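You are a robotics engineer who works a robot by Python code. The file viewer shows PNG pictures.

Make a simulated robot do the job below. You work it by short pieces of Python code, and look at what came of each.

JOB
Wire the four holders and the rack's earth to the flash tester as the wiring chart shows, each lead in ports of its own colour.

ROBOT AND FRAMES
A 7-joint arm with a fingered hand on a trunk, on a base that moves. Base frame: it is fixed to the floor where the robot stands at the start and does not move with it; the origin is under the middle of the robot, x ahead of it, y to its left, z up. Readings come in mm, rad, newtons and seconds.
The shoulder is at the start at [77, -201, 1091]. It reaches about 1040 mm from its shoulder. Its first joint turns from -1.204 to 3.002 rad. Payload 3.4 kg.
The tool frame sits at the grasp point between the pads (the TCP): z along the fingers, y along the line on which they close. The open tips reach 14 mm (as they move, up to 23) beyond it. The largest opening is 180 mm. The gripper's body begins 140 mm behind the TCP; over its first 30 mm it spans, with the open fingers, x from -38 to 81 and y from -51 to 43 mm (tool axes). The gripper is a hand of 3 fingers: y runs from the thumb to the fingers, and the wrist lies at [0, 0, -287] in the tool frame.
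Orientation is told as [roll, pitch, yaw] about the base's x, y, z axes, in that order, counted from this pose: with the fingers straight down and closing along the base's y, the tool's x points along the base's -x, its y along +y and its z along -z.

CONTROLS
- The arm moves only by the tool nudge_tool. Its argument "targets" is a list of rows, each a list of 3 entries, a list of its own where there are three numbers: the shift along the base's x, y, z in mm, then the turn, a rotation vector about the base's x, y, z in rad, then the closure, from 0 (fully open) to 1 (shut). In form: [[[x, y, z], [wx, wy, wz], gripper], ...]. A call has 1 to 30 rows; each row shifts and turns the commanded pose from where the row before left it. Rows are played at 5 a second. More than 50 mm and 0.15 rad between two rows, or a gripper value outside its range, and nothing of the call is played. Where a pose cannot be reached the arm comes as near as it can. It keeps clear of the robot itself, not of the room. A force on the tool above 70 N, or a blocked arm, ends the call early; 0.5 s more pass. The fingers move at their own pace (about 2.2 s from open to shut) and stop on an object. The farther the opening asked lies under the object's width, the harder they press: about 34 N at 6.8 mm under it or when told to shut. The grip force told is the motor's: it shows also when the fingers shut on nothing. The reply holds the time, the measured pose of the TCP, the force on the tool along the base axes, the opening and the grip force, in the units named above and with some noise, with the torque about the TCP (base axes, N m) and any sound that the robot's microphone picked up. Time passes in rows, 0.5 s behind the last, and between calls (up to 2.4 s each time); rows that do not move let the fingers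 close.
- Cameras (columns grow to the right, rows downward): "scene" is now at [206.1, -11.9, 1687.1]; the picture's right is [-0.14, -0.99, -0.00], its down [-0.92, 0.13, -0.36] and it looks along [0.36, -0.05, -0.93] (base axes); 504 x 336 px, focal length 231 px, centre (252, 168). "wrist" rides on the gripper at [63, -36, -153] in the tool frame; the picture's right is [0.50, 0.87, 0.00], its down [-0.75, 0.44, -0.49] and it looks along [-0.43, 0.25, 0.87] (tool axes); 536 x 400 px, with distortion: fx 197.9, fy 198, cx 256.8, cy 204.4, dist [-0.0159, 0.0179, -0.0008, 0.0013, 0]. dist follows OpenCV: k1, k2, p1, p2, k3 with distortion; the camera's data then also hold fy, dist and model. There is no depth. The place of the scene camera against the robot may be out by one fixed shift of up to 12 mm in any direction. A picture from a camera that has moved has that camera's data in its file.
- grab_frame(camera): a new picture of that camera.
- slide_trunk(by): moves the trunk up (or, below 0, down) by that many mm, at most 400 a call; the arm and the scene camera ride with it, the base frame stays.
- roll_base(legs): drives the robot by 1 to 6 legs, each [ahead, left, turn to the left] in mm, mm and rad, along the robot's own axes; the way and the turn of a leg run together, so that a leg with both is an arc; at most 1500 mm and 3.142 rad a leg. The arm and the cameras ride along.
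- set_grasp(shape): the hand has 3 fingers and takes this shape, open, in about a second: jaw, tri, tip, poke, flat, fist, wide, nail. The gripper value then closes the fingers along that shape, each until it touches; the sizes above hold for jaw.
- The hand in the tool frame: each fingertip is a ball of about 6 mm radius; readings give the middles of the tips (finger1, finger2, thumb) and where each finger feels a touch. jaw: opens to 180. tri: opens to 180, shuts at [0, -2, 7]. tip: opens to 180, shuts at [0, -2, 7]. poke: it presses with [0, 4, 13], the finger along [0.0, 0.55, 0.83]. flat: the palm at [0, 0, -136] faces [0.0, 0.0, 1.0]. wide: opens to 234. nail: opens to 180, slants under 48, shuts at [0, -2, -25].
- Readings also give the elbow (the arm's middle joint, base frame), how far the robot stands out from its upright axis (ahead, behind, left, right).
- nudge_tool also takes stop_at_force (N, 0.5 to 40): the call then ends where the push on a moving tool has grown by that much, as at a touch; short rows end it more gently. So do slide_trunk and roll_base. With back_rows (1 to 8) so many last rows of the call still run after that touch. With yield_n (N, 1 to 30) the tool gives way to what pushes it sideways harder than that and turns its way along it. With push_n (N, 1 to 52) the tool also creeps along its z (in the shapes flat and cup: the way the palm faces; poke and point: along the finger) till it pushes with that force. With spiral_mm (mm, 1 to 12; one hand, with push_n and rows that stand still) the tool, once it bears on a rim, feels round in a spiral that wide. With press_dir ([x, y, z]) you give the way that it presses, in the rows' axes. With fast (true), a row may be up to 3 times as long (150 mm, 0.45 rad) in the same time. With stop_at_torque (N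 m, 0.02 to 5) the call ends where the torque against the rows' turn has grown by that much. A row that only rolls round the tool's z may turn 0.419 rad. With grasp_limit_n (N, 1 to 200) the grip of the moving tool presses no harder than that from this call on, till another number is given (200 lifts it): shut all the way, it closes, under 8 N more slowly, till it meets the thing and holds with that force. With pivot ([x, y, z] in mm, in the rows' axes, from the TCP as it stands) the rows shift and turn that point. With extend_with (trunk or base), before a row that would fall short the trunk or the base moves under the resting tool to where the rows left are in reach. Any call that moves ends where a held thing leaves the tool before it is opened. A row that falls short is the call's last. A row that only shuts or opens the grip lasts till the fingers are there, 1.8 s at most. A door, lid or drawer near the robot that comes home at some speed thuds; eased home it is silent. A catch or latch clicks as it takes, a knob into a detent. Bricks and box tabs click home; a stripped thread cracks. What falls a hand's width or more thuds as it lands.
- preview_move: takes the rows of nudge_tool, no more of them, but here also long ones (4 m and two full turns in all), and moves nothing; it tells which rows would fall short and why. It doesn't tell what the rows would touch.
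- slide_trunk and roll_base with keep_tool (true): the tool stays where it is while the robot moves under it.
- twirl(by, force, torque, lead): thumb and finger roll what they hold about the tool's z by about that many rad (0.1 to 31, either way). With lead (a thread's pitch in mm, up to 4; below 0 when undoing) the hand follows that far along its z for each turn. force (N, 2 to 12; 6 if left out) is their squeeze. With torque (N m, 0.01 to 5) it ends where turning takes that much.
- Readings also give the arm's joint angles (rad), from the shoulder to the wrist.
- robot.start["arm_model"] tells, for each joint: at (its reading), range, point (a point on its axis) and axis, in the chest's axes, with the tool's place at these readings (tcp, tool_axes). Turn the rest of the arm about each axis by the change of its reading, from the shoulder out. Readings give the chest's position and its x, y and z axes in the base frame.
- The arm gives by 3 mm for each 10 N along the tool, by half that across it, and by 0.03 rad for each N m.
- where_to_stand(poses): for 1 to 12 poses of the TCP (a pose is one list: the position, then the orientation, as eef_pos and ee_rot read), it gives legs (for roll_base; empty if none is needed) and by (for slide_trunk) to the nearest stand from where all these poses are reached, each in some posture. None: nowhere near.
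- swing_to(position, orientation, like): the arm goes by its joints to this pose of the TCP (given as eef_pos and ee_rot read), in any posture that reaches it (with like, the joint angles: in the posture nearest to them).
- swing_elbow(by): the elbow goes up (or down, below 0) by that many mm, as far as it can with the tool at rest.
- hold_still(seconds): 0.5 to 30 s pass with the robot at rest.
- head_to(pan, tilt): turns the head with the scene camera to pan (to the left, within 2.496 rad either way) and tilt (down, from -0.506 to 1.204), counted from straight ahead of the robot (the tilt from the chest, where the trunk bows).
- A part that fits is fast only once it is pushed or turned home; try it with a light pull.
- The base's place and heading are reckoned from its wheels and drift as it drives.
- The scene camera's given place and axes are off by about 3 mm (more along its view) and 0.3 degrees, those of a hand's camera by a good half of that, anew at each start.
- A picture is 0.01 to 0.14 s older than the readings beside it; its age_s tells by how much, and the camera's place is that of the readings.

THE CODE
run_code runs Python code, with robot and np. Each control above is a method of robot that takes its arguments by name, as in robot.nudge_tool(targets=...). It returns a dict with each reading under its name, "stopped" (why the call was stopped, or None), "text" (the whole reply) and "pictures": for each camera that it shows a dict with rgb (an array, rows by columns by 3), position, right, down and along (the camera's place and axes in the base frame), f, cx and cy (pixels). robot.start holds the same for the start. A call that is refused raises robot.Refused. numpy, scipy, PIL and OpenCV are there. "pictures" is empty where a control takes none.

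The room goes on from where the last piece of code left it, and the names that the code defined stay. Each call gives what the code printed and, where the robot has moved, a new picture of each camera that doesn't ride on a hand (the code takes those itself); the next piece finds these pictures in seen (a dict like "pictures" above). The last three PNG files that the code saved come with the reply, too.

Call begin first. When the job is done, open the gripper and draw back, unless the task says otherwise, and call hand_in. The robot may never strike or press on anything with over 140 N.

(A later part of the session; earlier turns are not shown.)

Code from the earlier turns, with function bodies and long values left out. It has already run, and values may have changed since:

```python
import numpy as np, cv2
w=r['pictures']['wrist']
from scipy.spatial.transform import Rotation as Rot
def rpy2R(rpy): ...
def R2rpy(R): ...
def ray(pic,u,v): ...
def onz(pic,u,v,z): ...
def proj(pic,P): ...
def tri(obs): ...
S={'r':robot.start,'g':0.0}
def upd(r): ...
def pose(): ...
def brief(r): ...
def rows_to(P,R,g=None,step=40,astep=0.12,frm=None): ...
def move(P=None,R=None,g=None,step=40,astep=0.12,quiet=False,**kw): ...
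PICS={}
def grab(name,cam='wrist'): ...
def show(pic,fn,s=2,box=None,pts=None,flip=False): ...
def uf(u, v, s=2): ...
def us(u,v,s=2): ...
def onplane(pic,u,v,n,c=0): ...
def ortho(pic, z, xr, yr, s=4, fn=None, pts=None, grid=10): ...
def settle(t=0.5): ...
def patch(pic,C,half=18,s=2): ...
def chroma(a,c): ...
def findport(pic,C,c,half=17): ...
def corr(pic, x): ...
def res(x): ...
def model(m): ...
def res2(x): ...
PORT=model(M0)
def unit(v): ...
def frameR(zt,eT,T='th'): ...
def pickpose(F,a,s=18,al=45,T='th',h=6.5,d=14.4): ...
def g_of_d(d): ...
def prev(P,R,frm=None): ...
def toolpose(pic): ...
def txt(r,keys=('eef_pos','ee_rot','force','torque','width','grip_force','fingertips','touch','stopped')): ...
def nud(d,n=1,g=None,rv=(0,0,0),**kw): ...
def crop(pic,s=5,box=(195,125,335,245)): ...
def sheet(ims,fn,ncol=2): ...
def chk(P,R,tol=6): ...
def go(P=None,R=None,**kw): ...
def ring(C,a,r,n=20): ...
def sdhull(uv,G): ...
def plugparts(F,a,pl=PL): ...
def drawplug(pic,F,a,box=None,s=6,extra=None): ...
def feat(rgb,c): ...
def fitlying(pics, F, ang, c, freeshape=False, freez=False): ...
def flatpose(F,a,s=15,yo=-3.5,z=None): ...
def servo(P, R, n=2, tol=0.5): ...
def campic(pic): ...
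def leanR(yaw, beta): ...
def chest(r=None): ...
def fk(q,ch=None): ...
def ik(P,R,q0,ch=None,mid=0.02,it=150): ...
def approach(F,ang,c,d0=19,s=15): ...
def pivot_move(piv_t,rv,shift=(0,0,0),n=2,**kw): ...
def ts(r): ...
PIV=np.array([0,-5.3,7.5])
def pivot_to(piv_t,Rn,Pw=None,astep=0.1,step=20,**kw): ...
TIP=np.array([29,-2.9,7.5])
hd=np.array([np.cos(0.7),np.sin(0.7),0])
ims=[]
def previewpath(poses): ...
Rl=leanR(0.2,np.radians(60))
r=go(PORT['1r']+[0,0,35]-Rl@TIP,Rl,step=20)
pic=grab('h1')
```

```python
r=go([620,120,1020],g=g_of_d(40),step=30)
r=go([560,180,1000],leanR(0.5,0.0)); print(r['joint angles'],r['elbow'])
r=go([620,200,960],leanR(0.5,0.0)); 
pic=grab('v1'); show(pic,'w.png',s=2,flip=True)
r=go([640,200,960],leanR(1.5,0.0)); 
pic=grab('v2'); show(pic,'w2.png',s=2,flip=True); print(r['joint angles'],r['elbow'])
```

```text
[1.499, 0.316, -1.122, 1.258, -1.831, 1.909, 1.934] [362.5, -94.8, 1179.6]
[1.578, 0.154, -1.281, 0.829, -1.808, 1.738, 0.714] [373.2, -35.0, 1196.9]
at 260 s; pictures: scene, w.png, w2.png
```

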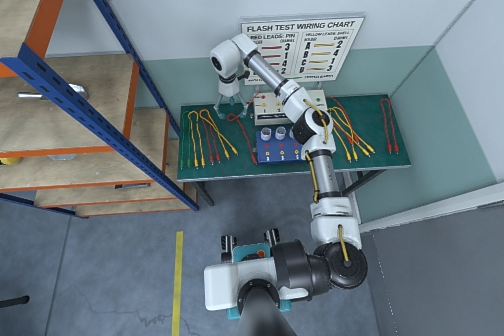

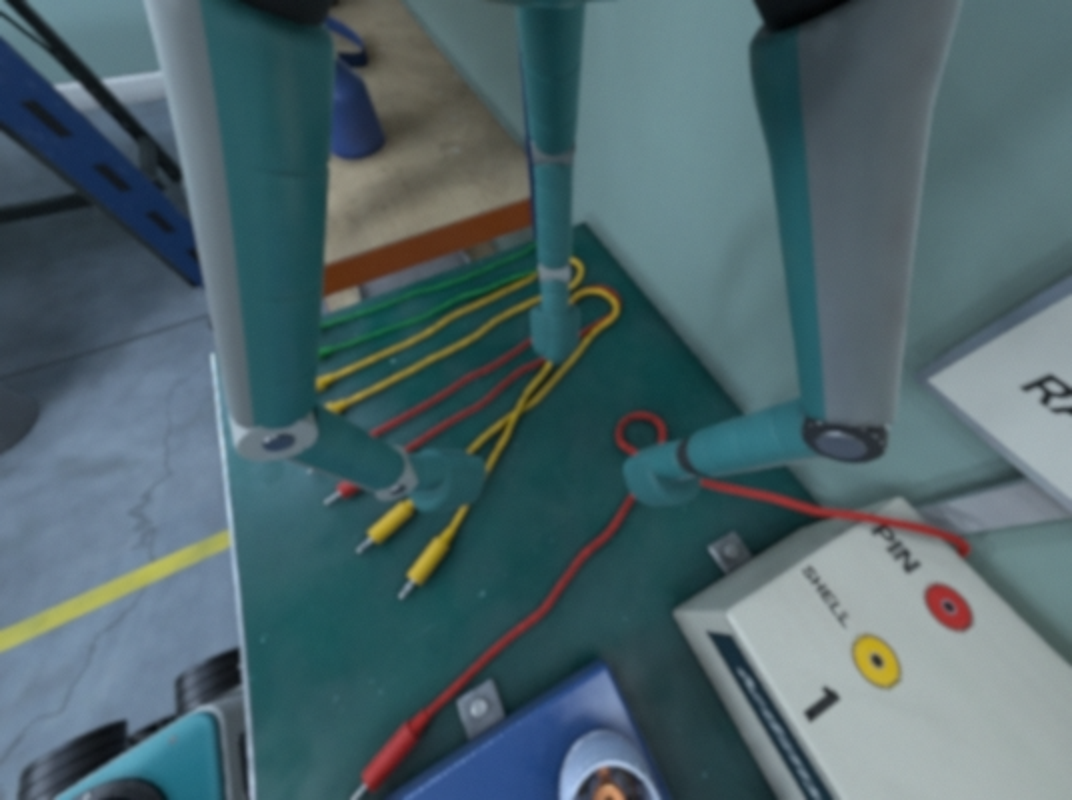

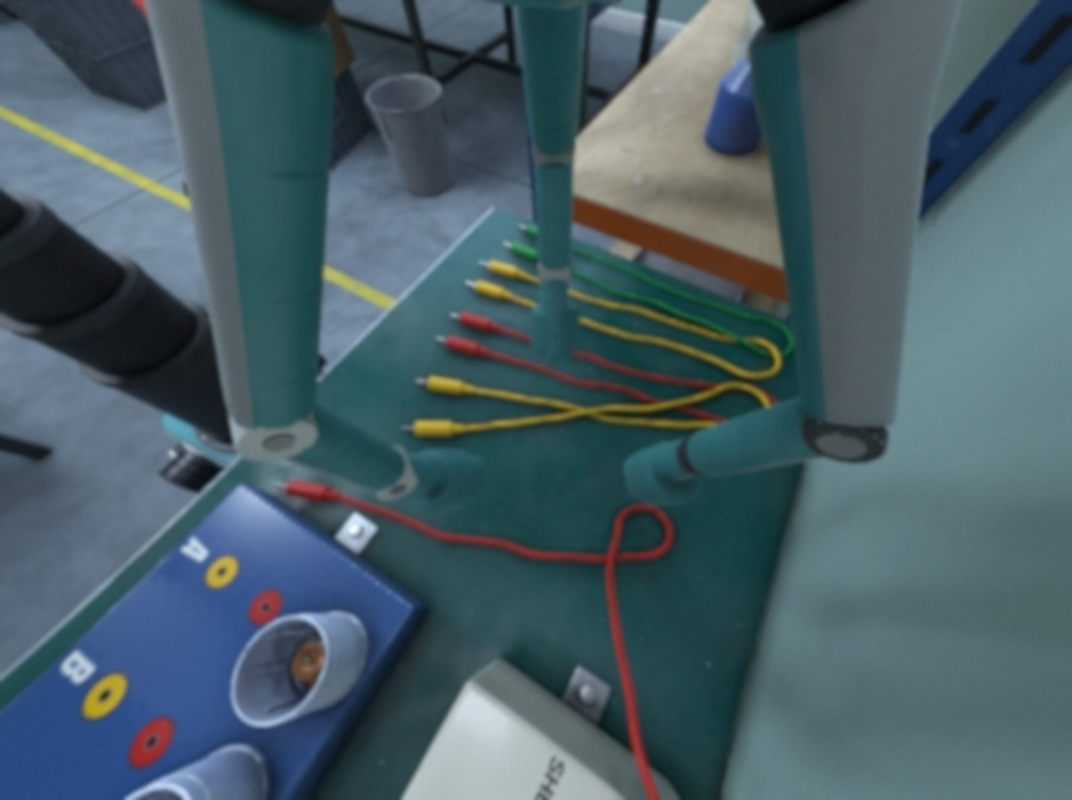

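```python
def tricurve(pa,A,pb,B):
    B=np.array(B,float); Bs=np.vstack([np.linspace(B[i],B[i+1],30) for i in range(len(B)-1)]); out=[]
    for uv in A:
        best=min((tri([(pa,*uv),(pb,*b)]) for b in Bs),key=lambda t:t[1][0]); out.append(best)
    return out
A=[uf(*p_) for p_ in [(703,484),(730,490),(760,497),(790,505),(820,512),(880,520)]]
B=[uf(*p_) for p_ in [(617,525),(612,560),(611,580),(617,640),(630,710),(650,790),(655,799)]]
for t in tricurve(PICS['v1'],A,PICS['v2'],B): print(t)
for uv in [(612,560),(640,507),(672,530),(650,555),(540,555),(450,540)]: print(onz(PICS['v2'],*uf(*uv),803))
for uv in [(902,498),(735,615)]: print('tester',onz(PICS['v1'],*uf(*uv),900))
for uv in [(800,470),(740,720)]: print('wall',onz(PICS['v2'],*uf(*uv),800))
```

```text
(array([703.181, 150.821, 854.592]), [0.1, 0.1])
(array([708.051, 138.461, 869.449]), [0.0, 0.0])
(array([714.848, 126.245, 879.92 ]), [0.0, 0.0])
(array([722.063, 114.662, 886.898]), [0.1, 0.1])
(array([730.036, 104.01 , 891.981]), [0.0, 0.0])
(array([726.052,  98.551, 928.601]), [4.9, 4.9])
[694.518 185.287 803.   ]
[699.714 230.005 803.   ]
[727.387 224.466 803.   ]
[718.305 200.585 803.   ]
[645.856 165.408 803.   ]
[580.966 145.335 803.   ]
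tester [767.606  87.839 900.   ]
tester [653.59   93.782 900.   ]
wall [808.261 316.734 800.   ]
wall [800.463 135.874 800.   ]
at 260 s; pictures: none, as the robot has not moved
```

```python
Rc=leanR(1.4,0)
r=go([695,165,930],Rc,g=g_of_d(23)); ims=[crop(grab('q'),4,(175,105,355,265))]
r=go([698,164,880],Rc,step=15); ims.append(crop(grab('q'),4,(175,105,355,265)))
r=nud([0,0,-34],8,stop_at_force=4); ts(r); print(r['eef_pos'],r['joint angles']); ims.append(crop(grab('q'),4,(175,105,355,265)))
r=nud([0,0,0],3,g=1.0,grasp_limit_n=10); ts(r); ims.append(crop(grab('q'),4,(175,105,355,265)))
sheet(ims,'w.png',2)
```

```text
F [-0.6, -0.2, 0.1] w 33.4 gf 0.1 tips [[20, 11, 7], [-20, 11, 6], [0, -23, 7]] touch None 
[696.2, 164.6, 852.7] [1.485, 0.054, -1.314, 0.449, -1.859, 1.541, 0.546]
F [0.5, 0.0, 0.8] w 0.0 gf 9.7 tips [[5, 4, 9], [-4, 3, 9], [0, -5, 8]] touch None
at 267 s; pictures: scene, w.png
```

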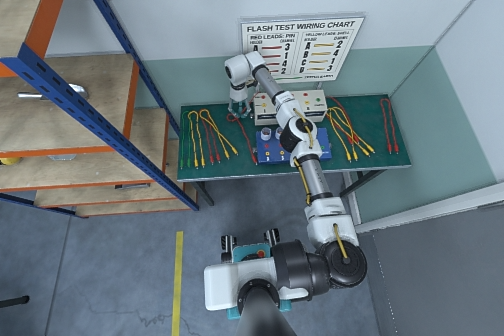

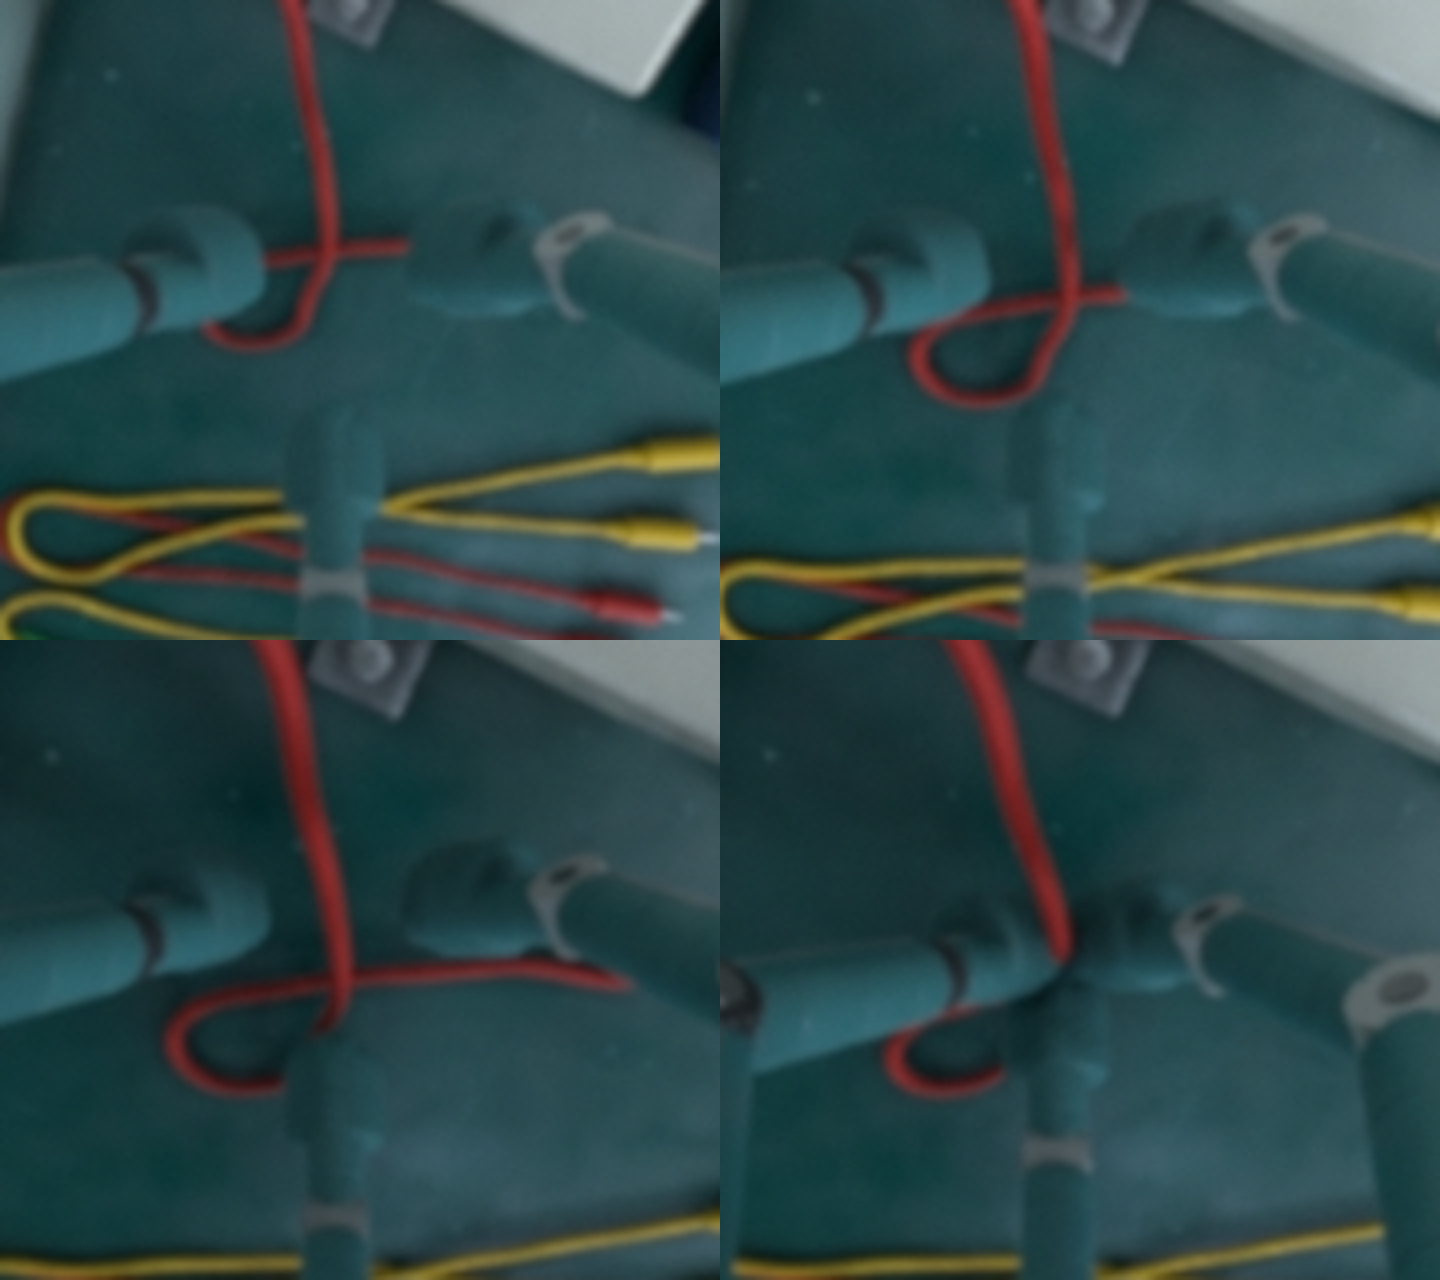

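```python
ims=[]
for P_ in ([690,168,920],[675,175,990]):
    r=move(P_,step=12,stop_at_force=8); ims.append(grab('q')['rgb'][::-1,::-1])
sheet(ims,'w.png',2)
sc=grab('sc','scene'); show(sc,'s.png',s=6,box=(170,50,330,190))
```

```text
t 270.7 pos [690.3, 168.8, 917.5] rot [-0.003, -0.002, 1.397] F [-0.2, -0.4, -0.3] T [0.0, -0.01, 0.01] w 0.0 gf 10.4 stop None
t 274.2 pos [675.9, 174.2, 991.2] rot [-0.003, -0.002, 1.397] F [1.0, -0.5, -0.6] T [0.02, 0.02, -0.01] w 0.0 gf 10.2 stop None
at 274 s; pictures: scene, w.png, s.png
```

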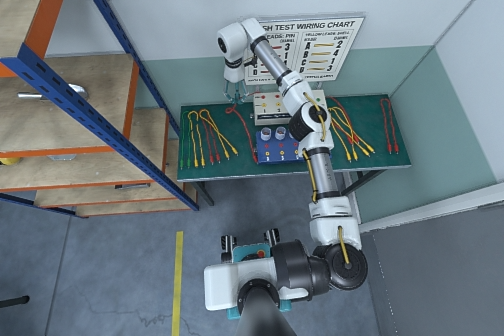

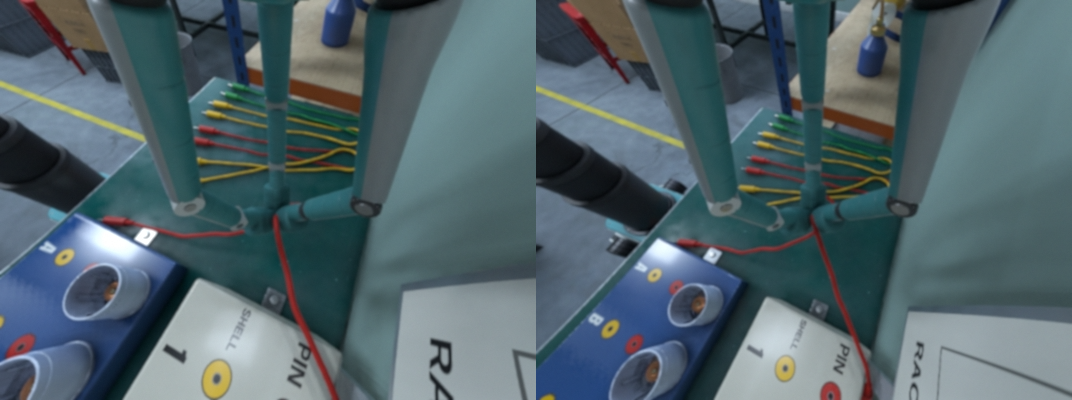

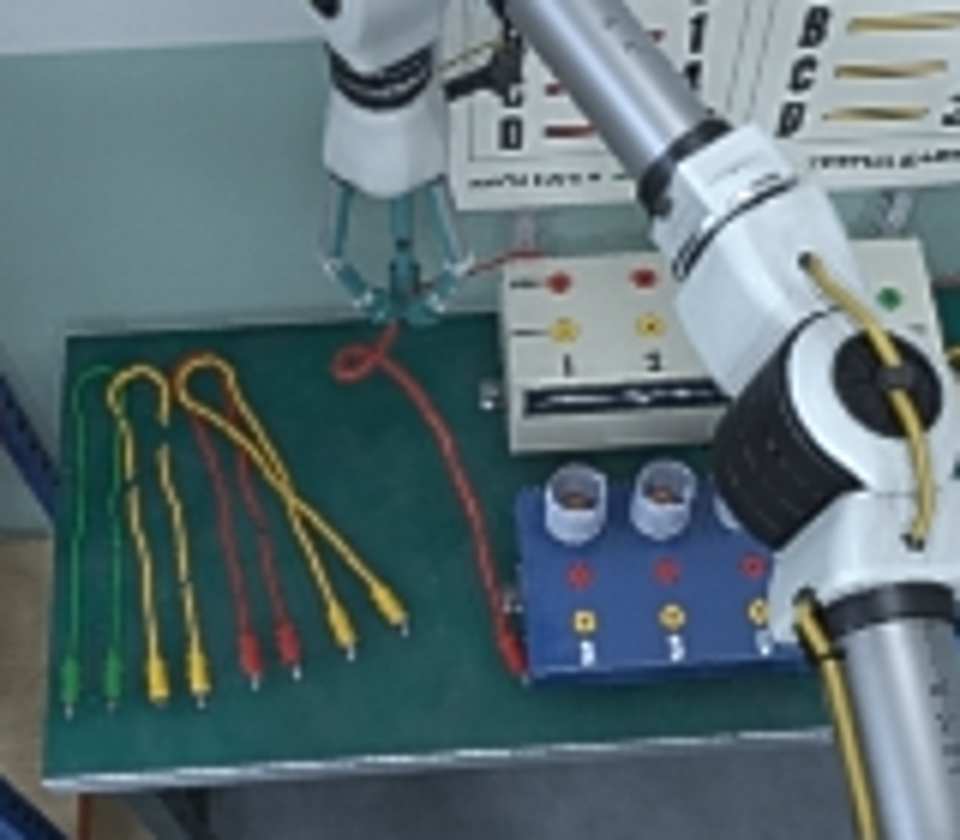

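```python
ims=[]
for P_ in ([640,175,1040],[560,200,1050]):
    r=move(P_,step=10,stop_at_force=8); ims.append(grab('q')['rgb'][::-1,::-1])
r=settle(2); ims.append(grab('q')['rgb'][::-1,::-1])
sheet(ims,'w.png',3)
sc=grab('sc','scene'); show(sc,'s.png',s=6,box=(170,50,330,190))
```

```text
t 276.6 pos [656.3, 170.4, 1019.2] rot [-0.004, 0.001, 1.392] F [3.7, -2.4, -3.7] T [-0.02, -0.03, 0.02] w 0.0 gf 9.5 stop stopped in row 6: the force on the tool changed by as much as was asked; the commanded pose now lies on the row's line, as far along as the tool got
t 282.3 pos [557.5, 201.8, 1048.8] rot [-0.002, -0.001, 1.395] F [0.5, 0.2, 0.3] T [-0.01, 0.02, -0.02] w 0.0 gf 10.2 stop None
at 285 s; pictures: scene, w.png, s.png
```

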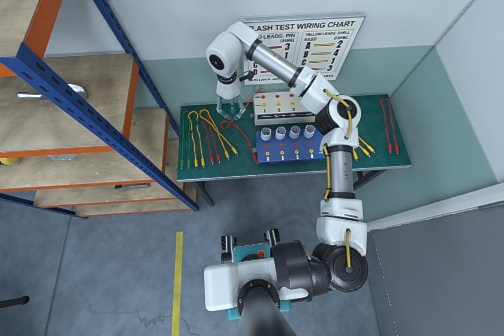

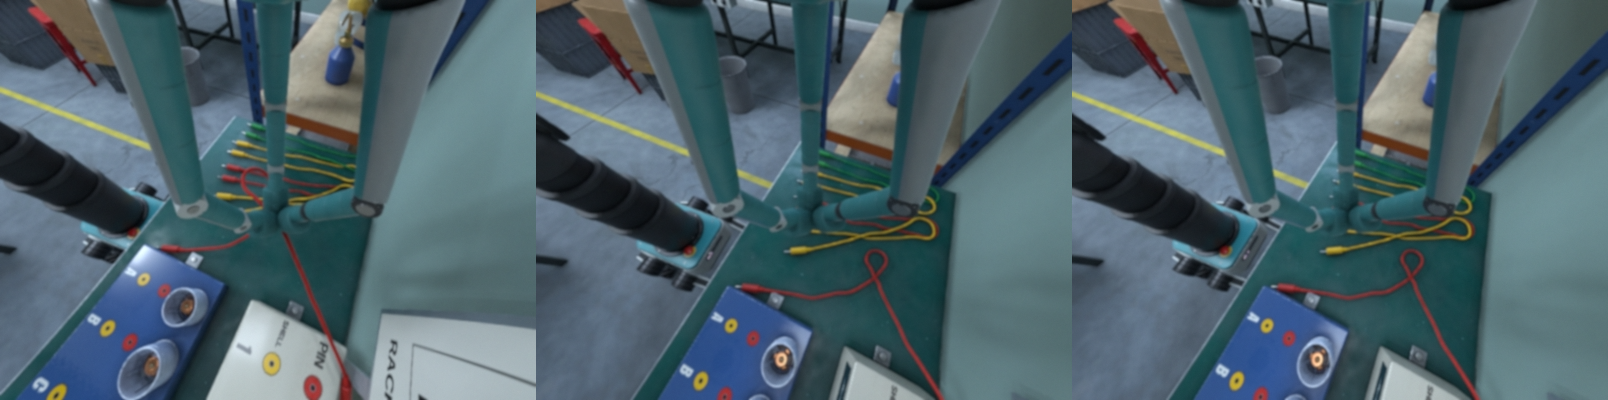

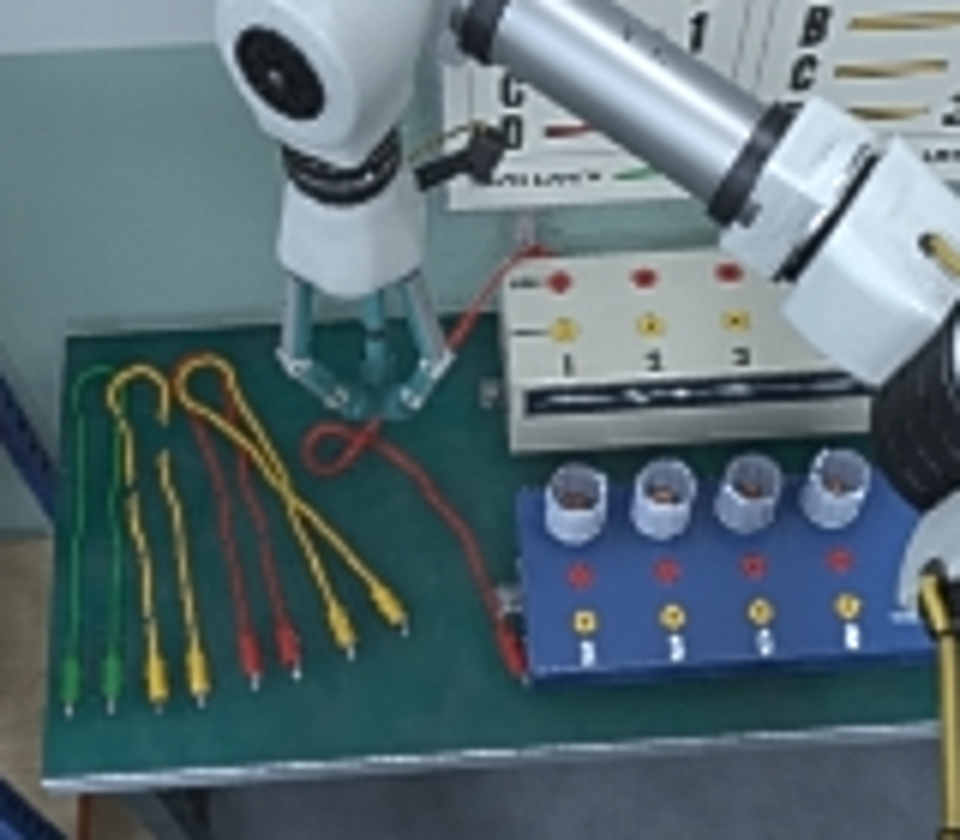

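```python
r=go([640,60,1000],leanR(0.3,0.15),g=0.0,step=30); print(r['joint angles'],r['elbow'])
r=go([660,40,960],leanR(0.0,0.3),step=30); print(r['joint angles'],r['elbow'])
pic=grab('k1'); Q=np.array([775,65,900.]); c=proj(pic,Q)[0].astype(int); show(pic,'w.png',s=2,flip=True); show(pic,'w1.png',s=8,box=(c[0]-50,c[1]-40,c[0]+50,c[1]+40),flip=True)
r=go([660,30,1000],leanR(0.9,0.1),step=30); print(r['joint angles'],r['elbow'])
pic=grab('k2'); c=proj(pic,Q)[0].astype(int); print(c); show(pic,'w2.png',s=8,box=(c[0]-60,c[1]-50,c[0]+60,c[1]+50),flip=True)
```

```text
[1.674, 0.552, -1.401, 1.187, -1.665, 1.627, 1.89] [331.9, -179.6, 1226.9]
[1.613, 0.623, -1.421, 1.319, -1.815, 1.468, 2.257] [322.6, -203.5, 1204.1]
[1.667, 0.527, -1.396, 0.981, -1.609, 1.66, 1.119] [336.0, -171.0, 1223.5]
[186 186]
at 293 s; pictures: scene, w.png, w1.png, w2.png
```

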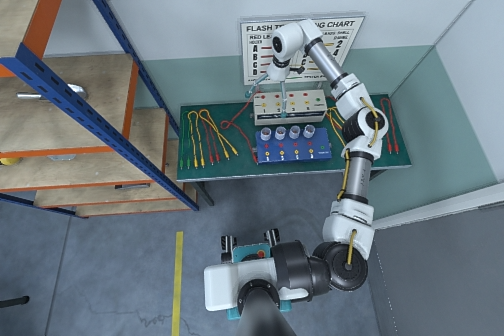

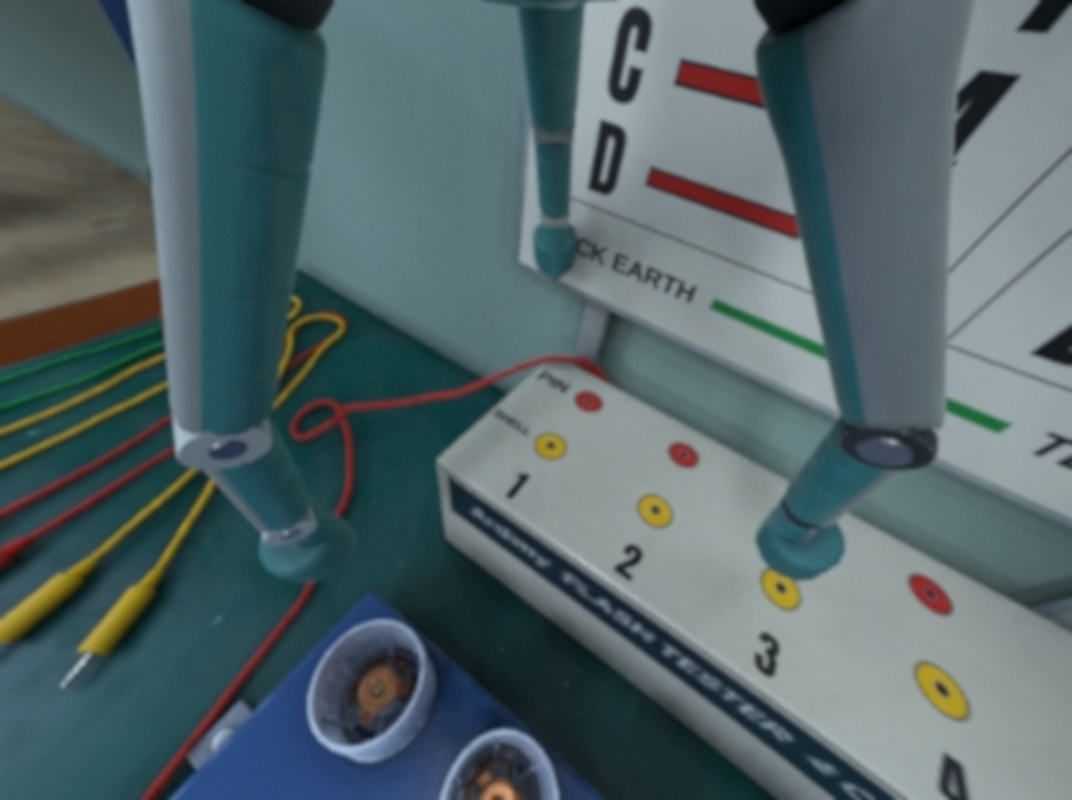

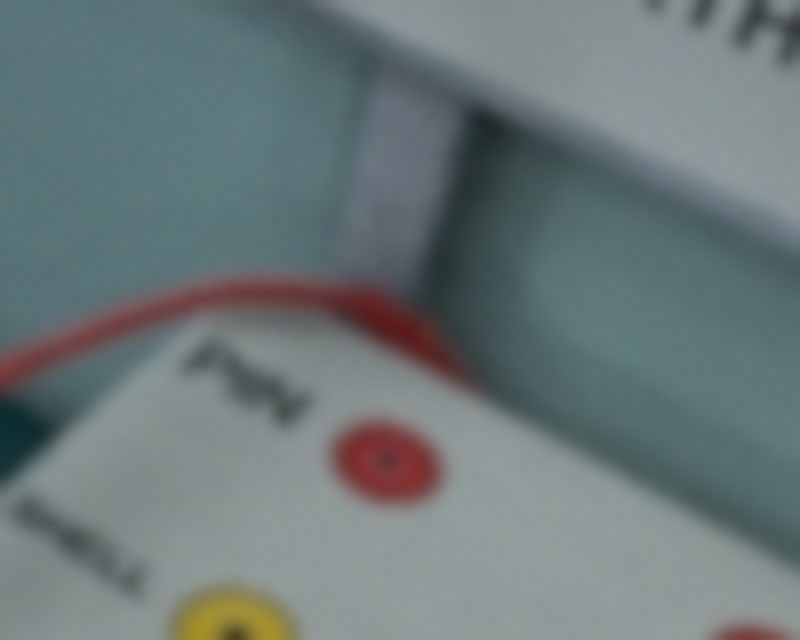

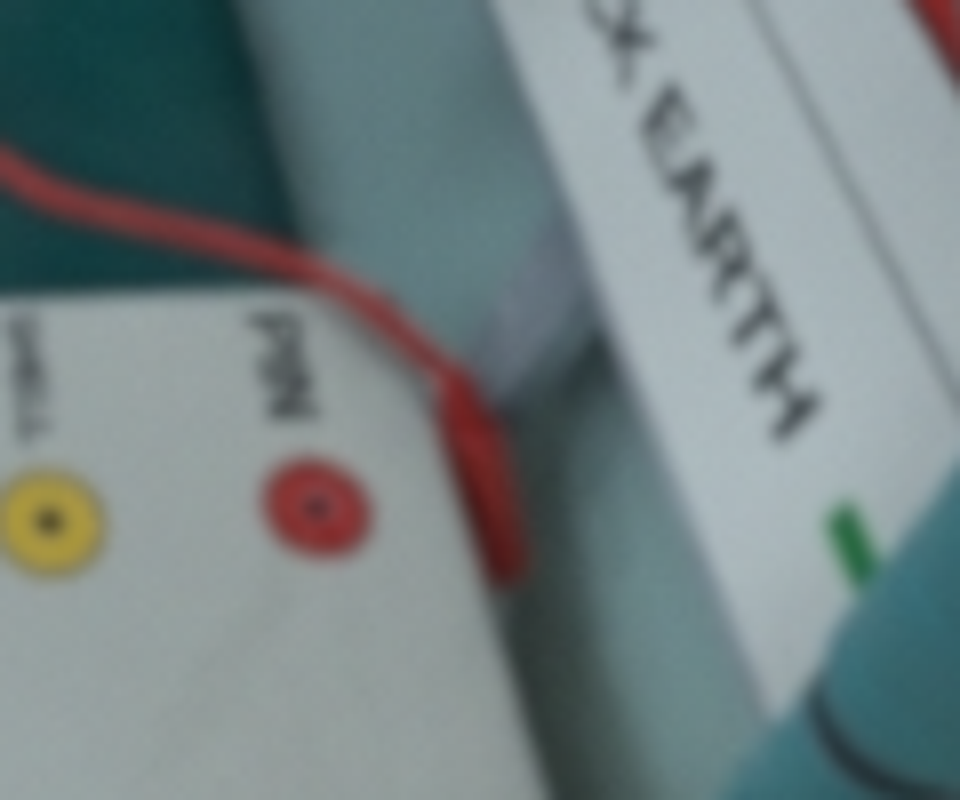

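```python
r=go([620,200,980],leanR(0.9,0.0),g=g_of_d(40),step=30)
r=go([620,200,960],leanR(0.5,0.0)); pa=grab('v1'); show(pa,'w.png',s=2,flip=True)
r=go([660,200,960],leanR(1.6,0.0)); pb=grab('v2'); show(pb,'w2.png',s=2,flip=True)
```

```text
at 299 s; pictures: scene, w.png, w2.png
```

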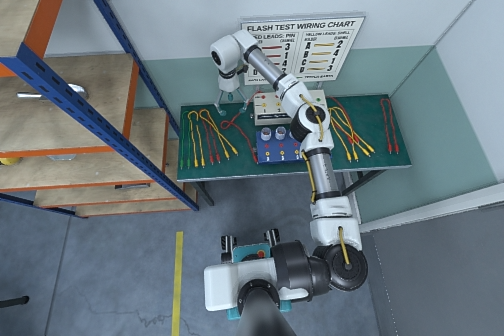

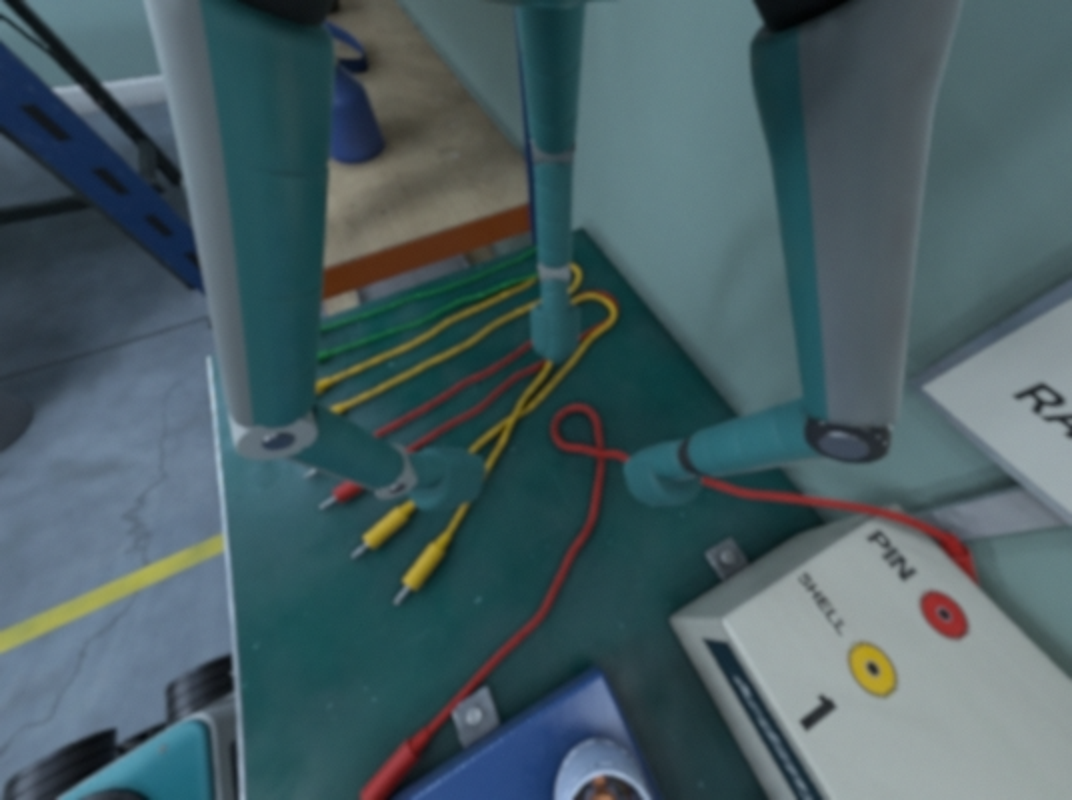

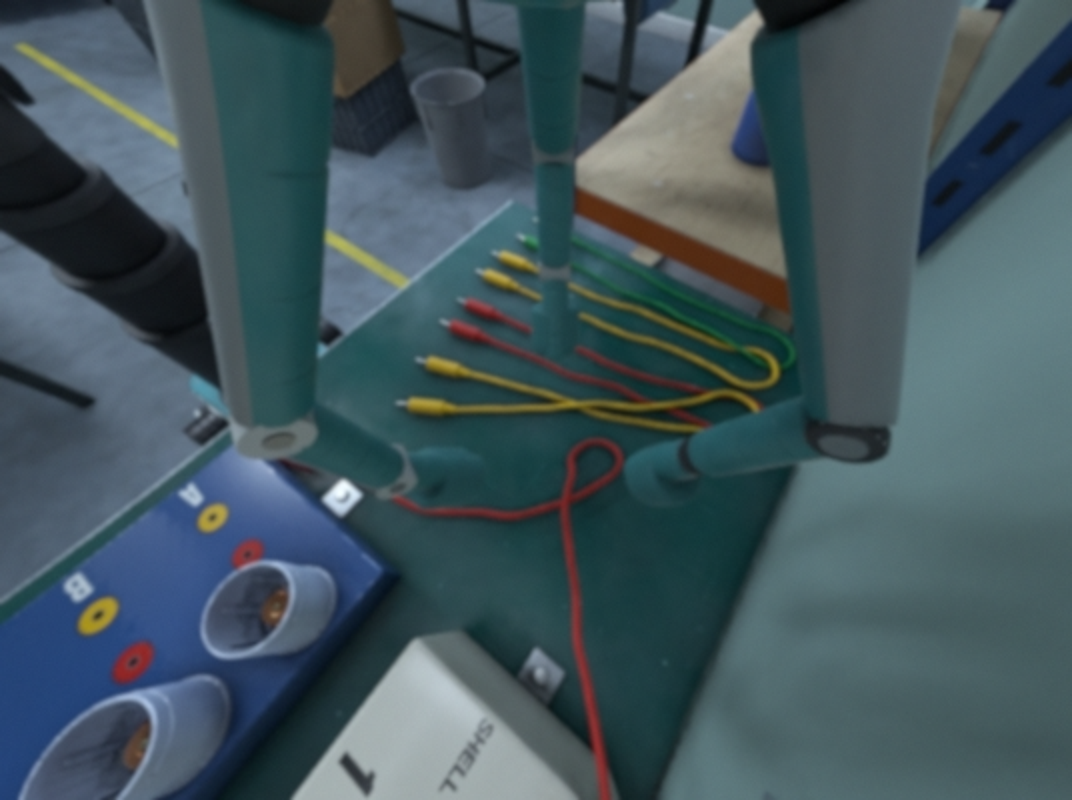

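```python
A=[uf(*p_) for p_ in [(622,457),(703,482),(730,491),(760,496),(790,499),(820,502)]]
B=[uf(*p_) for p_ in [(573,470),(565,505),(568,540),(576,590),(579,640),(592,710),(603,780),(606,799)]]
T=tricurve(pa,A,pb,B)
for t in T: print(t)
```

```text
(array([670.926, 198.68 , 854.846]), [0.0, 0.0])
(array([703.559, 155.796, 861.687]), [0.1, 0.1])
(array([712.494, 142.348, 865.469]), [0.0, 0.0])
(array([721.691, 130.456, 873.734]), [0.1, 0.1])
(array([729.893, 120.781, 883.245]), [0.1, 0.1])
(array([737.858, 111.477, 891.33 ]), [0.0, 0.0])
at 299 s; pictures: none, as the robot has not moved
```

```python
Rc=leanR(1.17,0)
r=go([686,177,920],Rc,g=g_of_d(24)); ims=[crop(grab('q'),4,(175,105,355,265))]
r=nud([0,0,-35],5,stop_at_force=4); ims.append(crop(grab('q'),4,(175,105,355,265)))
r=nud([0,0,-30],5,stop_at_force=4); ts(r); print(r['eef_pos']); ims.append(crop(grab('q'),4,(175,105,355,265)))
r=nud([0,0,0],3,g=1.0,grasp_limit_n=25); ts(r); ims.append(crop(grab('q'),4,(175,105,355,265)))
sheet(ims,'w.png',2)
```

```text
F [-0.8, 0.1, -1.0] w 36.0 gf 0.1 tips [[20, 12, 7], [-21, 12, 8], [0, -24, 7]] touch None 
[685.3, 174.8, 856.5]
F [0.4, -0.2, -0.9] w 0.0 gf 24.9 tips [[4, 3, 9], [-3, 3, 8], [0, -2, 6]] touch None
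at 307 s; pictures: scene, w.png
```

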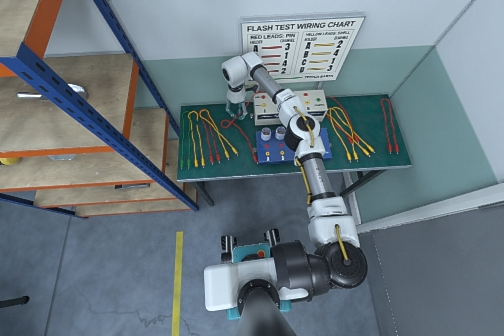

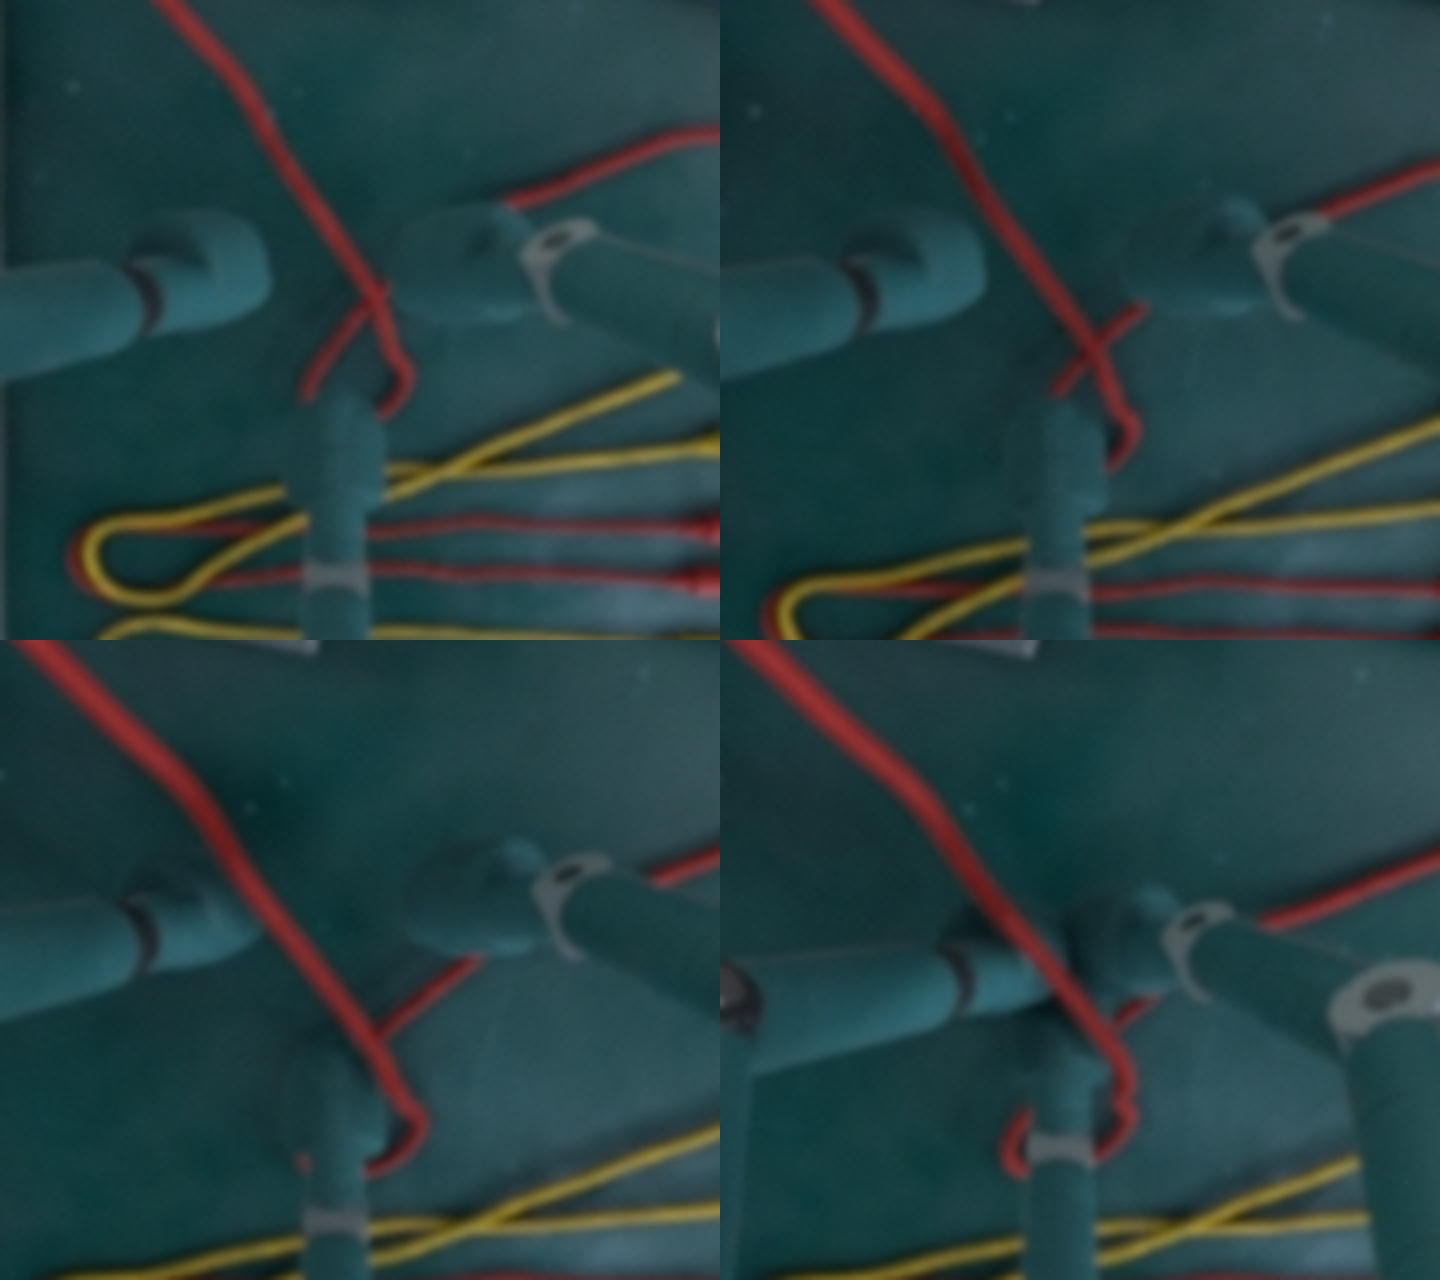

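```python
ims=[]
for P_ in ([682,150,960],[680,90,1020],[680,20,1040],[675,-40,1050]):
    r=move(P_,step=12,stop_at_force=4); ims.append(grab('q')['rgb'][::-1,::-1])
    if r['stopped']: break
sheet(ims,'w.png',2)
sc=grab('sc','scene'); show(sc,'s.png',s=6,box=(200,50,360,190))
```

```text
t 314.2 pos [682.4, 150.0, 960.1] rot [-0.001, 0.0, 1.166] F [1.3, 0.2, -0.3] T [0.0, -0.01, -0.01] w 0.0 gf 25.3 stop None
t 318.2 pos [678.5, 90.9, 1018.4] rot [-0.001, 0.0, 1.166] F [0.4, 0.5, -0.9] T [0.01, 0.0, 0.02] w 0.0 gf 24.6 stop None
t 321.7 pos [681.4, 20.9, 1039.9] rot [-0.001, 0.0, 1.166] F [0.9, 0.0, -0.2] T [-0.01, 0.0, 0.01] w 0.0 gf 25.1 stop None
t 324.9 pos [674.6, -42.0, 1049.2] rot [-0.001, 0.0, 1.168] F [0.8, 0.0, 0.0] T [0.0, 0.01, -0.01] w 0.0 gf 25.2 stop None
at 326 s; pictures: scene, w.png, s.png
```

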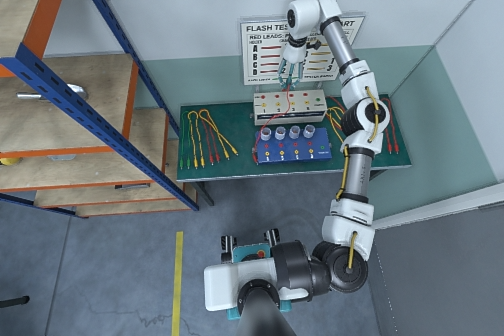

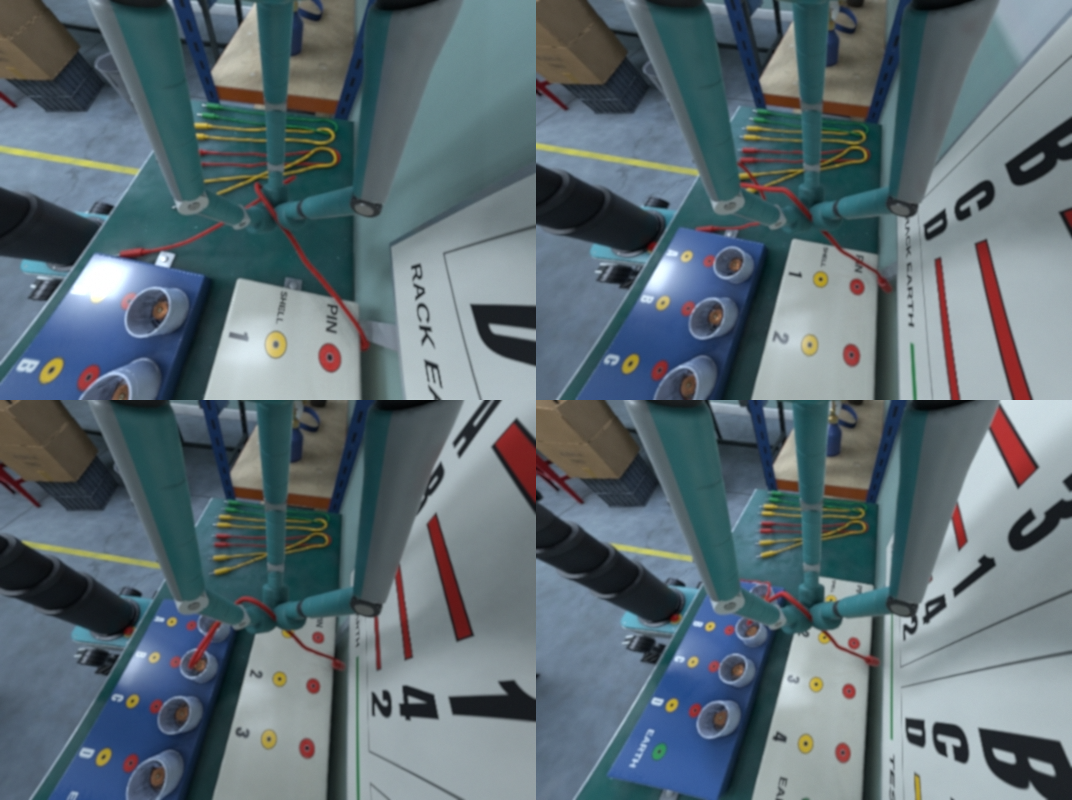

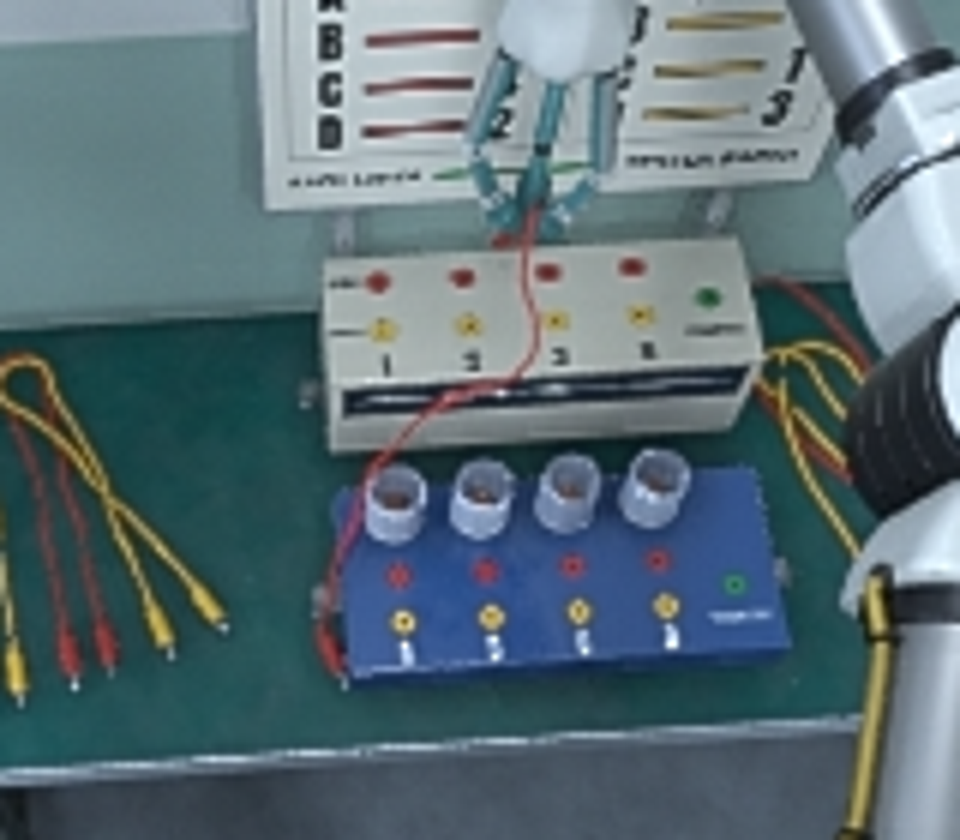

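```python
ims=[]
for P_ in ([665,-30,1100],[650,0,1150],[600,120,1150],[520,190,1120]):
    r=move(P_,step=14,stop_at_force=4); ims.append(grab('q')['rgb'][::-1,::-1])
    if r['stopped']: break
sheet(ims,'w.png',2)
sc=grab('sc','scene'); show(sc,'s.png',s=6,box=(170,50,330,190))
```

```text
t 329.0 pos [664.5, -29.7, 1100.6] rot [-0.001, 0.0, 1.166] F [-0.3, -0.1, -0.6] T [0.01, 0.03, 0.03] w 0.0 gf 25.0 stop None
t 332.2 pos [648.9, -1.9, 1150.0] rot [-0.001, 0.0, 1.166] F [0.4, -0.1, -0.1] T [0.01, 0.0, -0.03] w 0.0 gf 24.6 stop None
t 338.1 pos [601.7, 123.5, 1150.1] rot [-0.002, 0.0, 1.168] F [-1.4, 0.2, -1.5] T [-0.01, -0.01, 0.0] w 0.0 gf 24.9 stop None
t 343.1 pos [519.9, 188.3, 1120.9] rot [-0.002, 0.0, 1.166] F [0.0, 0.1, 0.1] T [0.0, 0.0, 0.01] w 0.0 gf 24.6 stop None
at 344 s; pictures: scene, w.png, s.png
```

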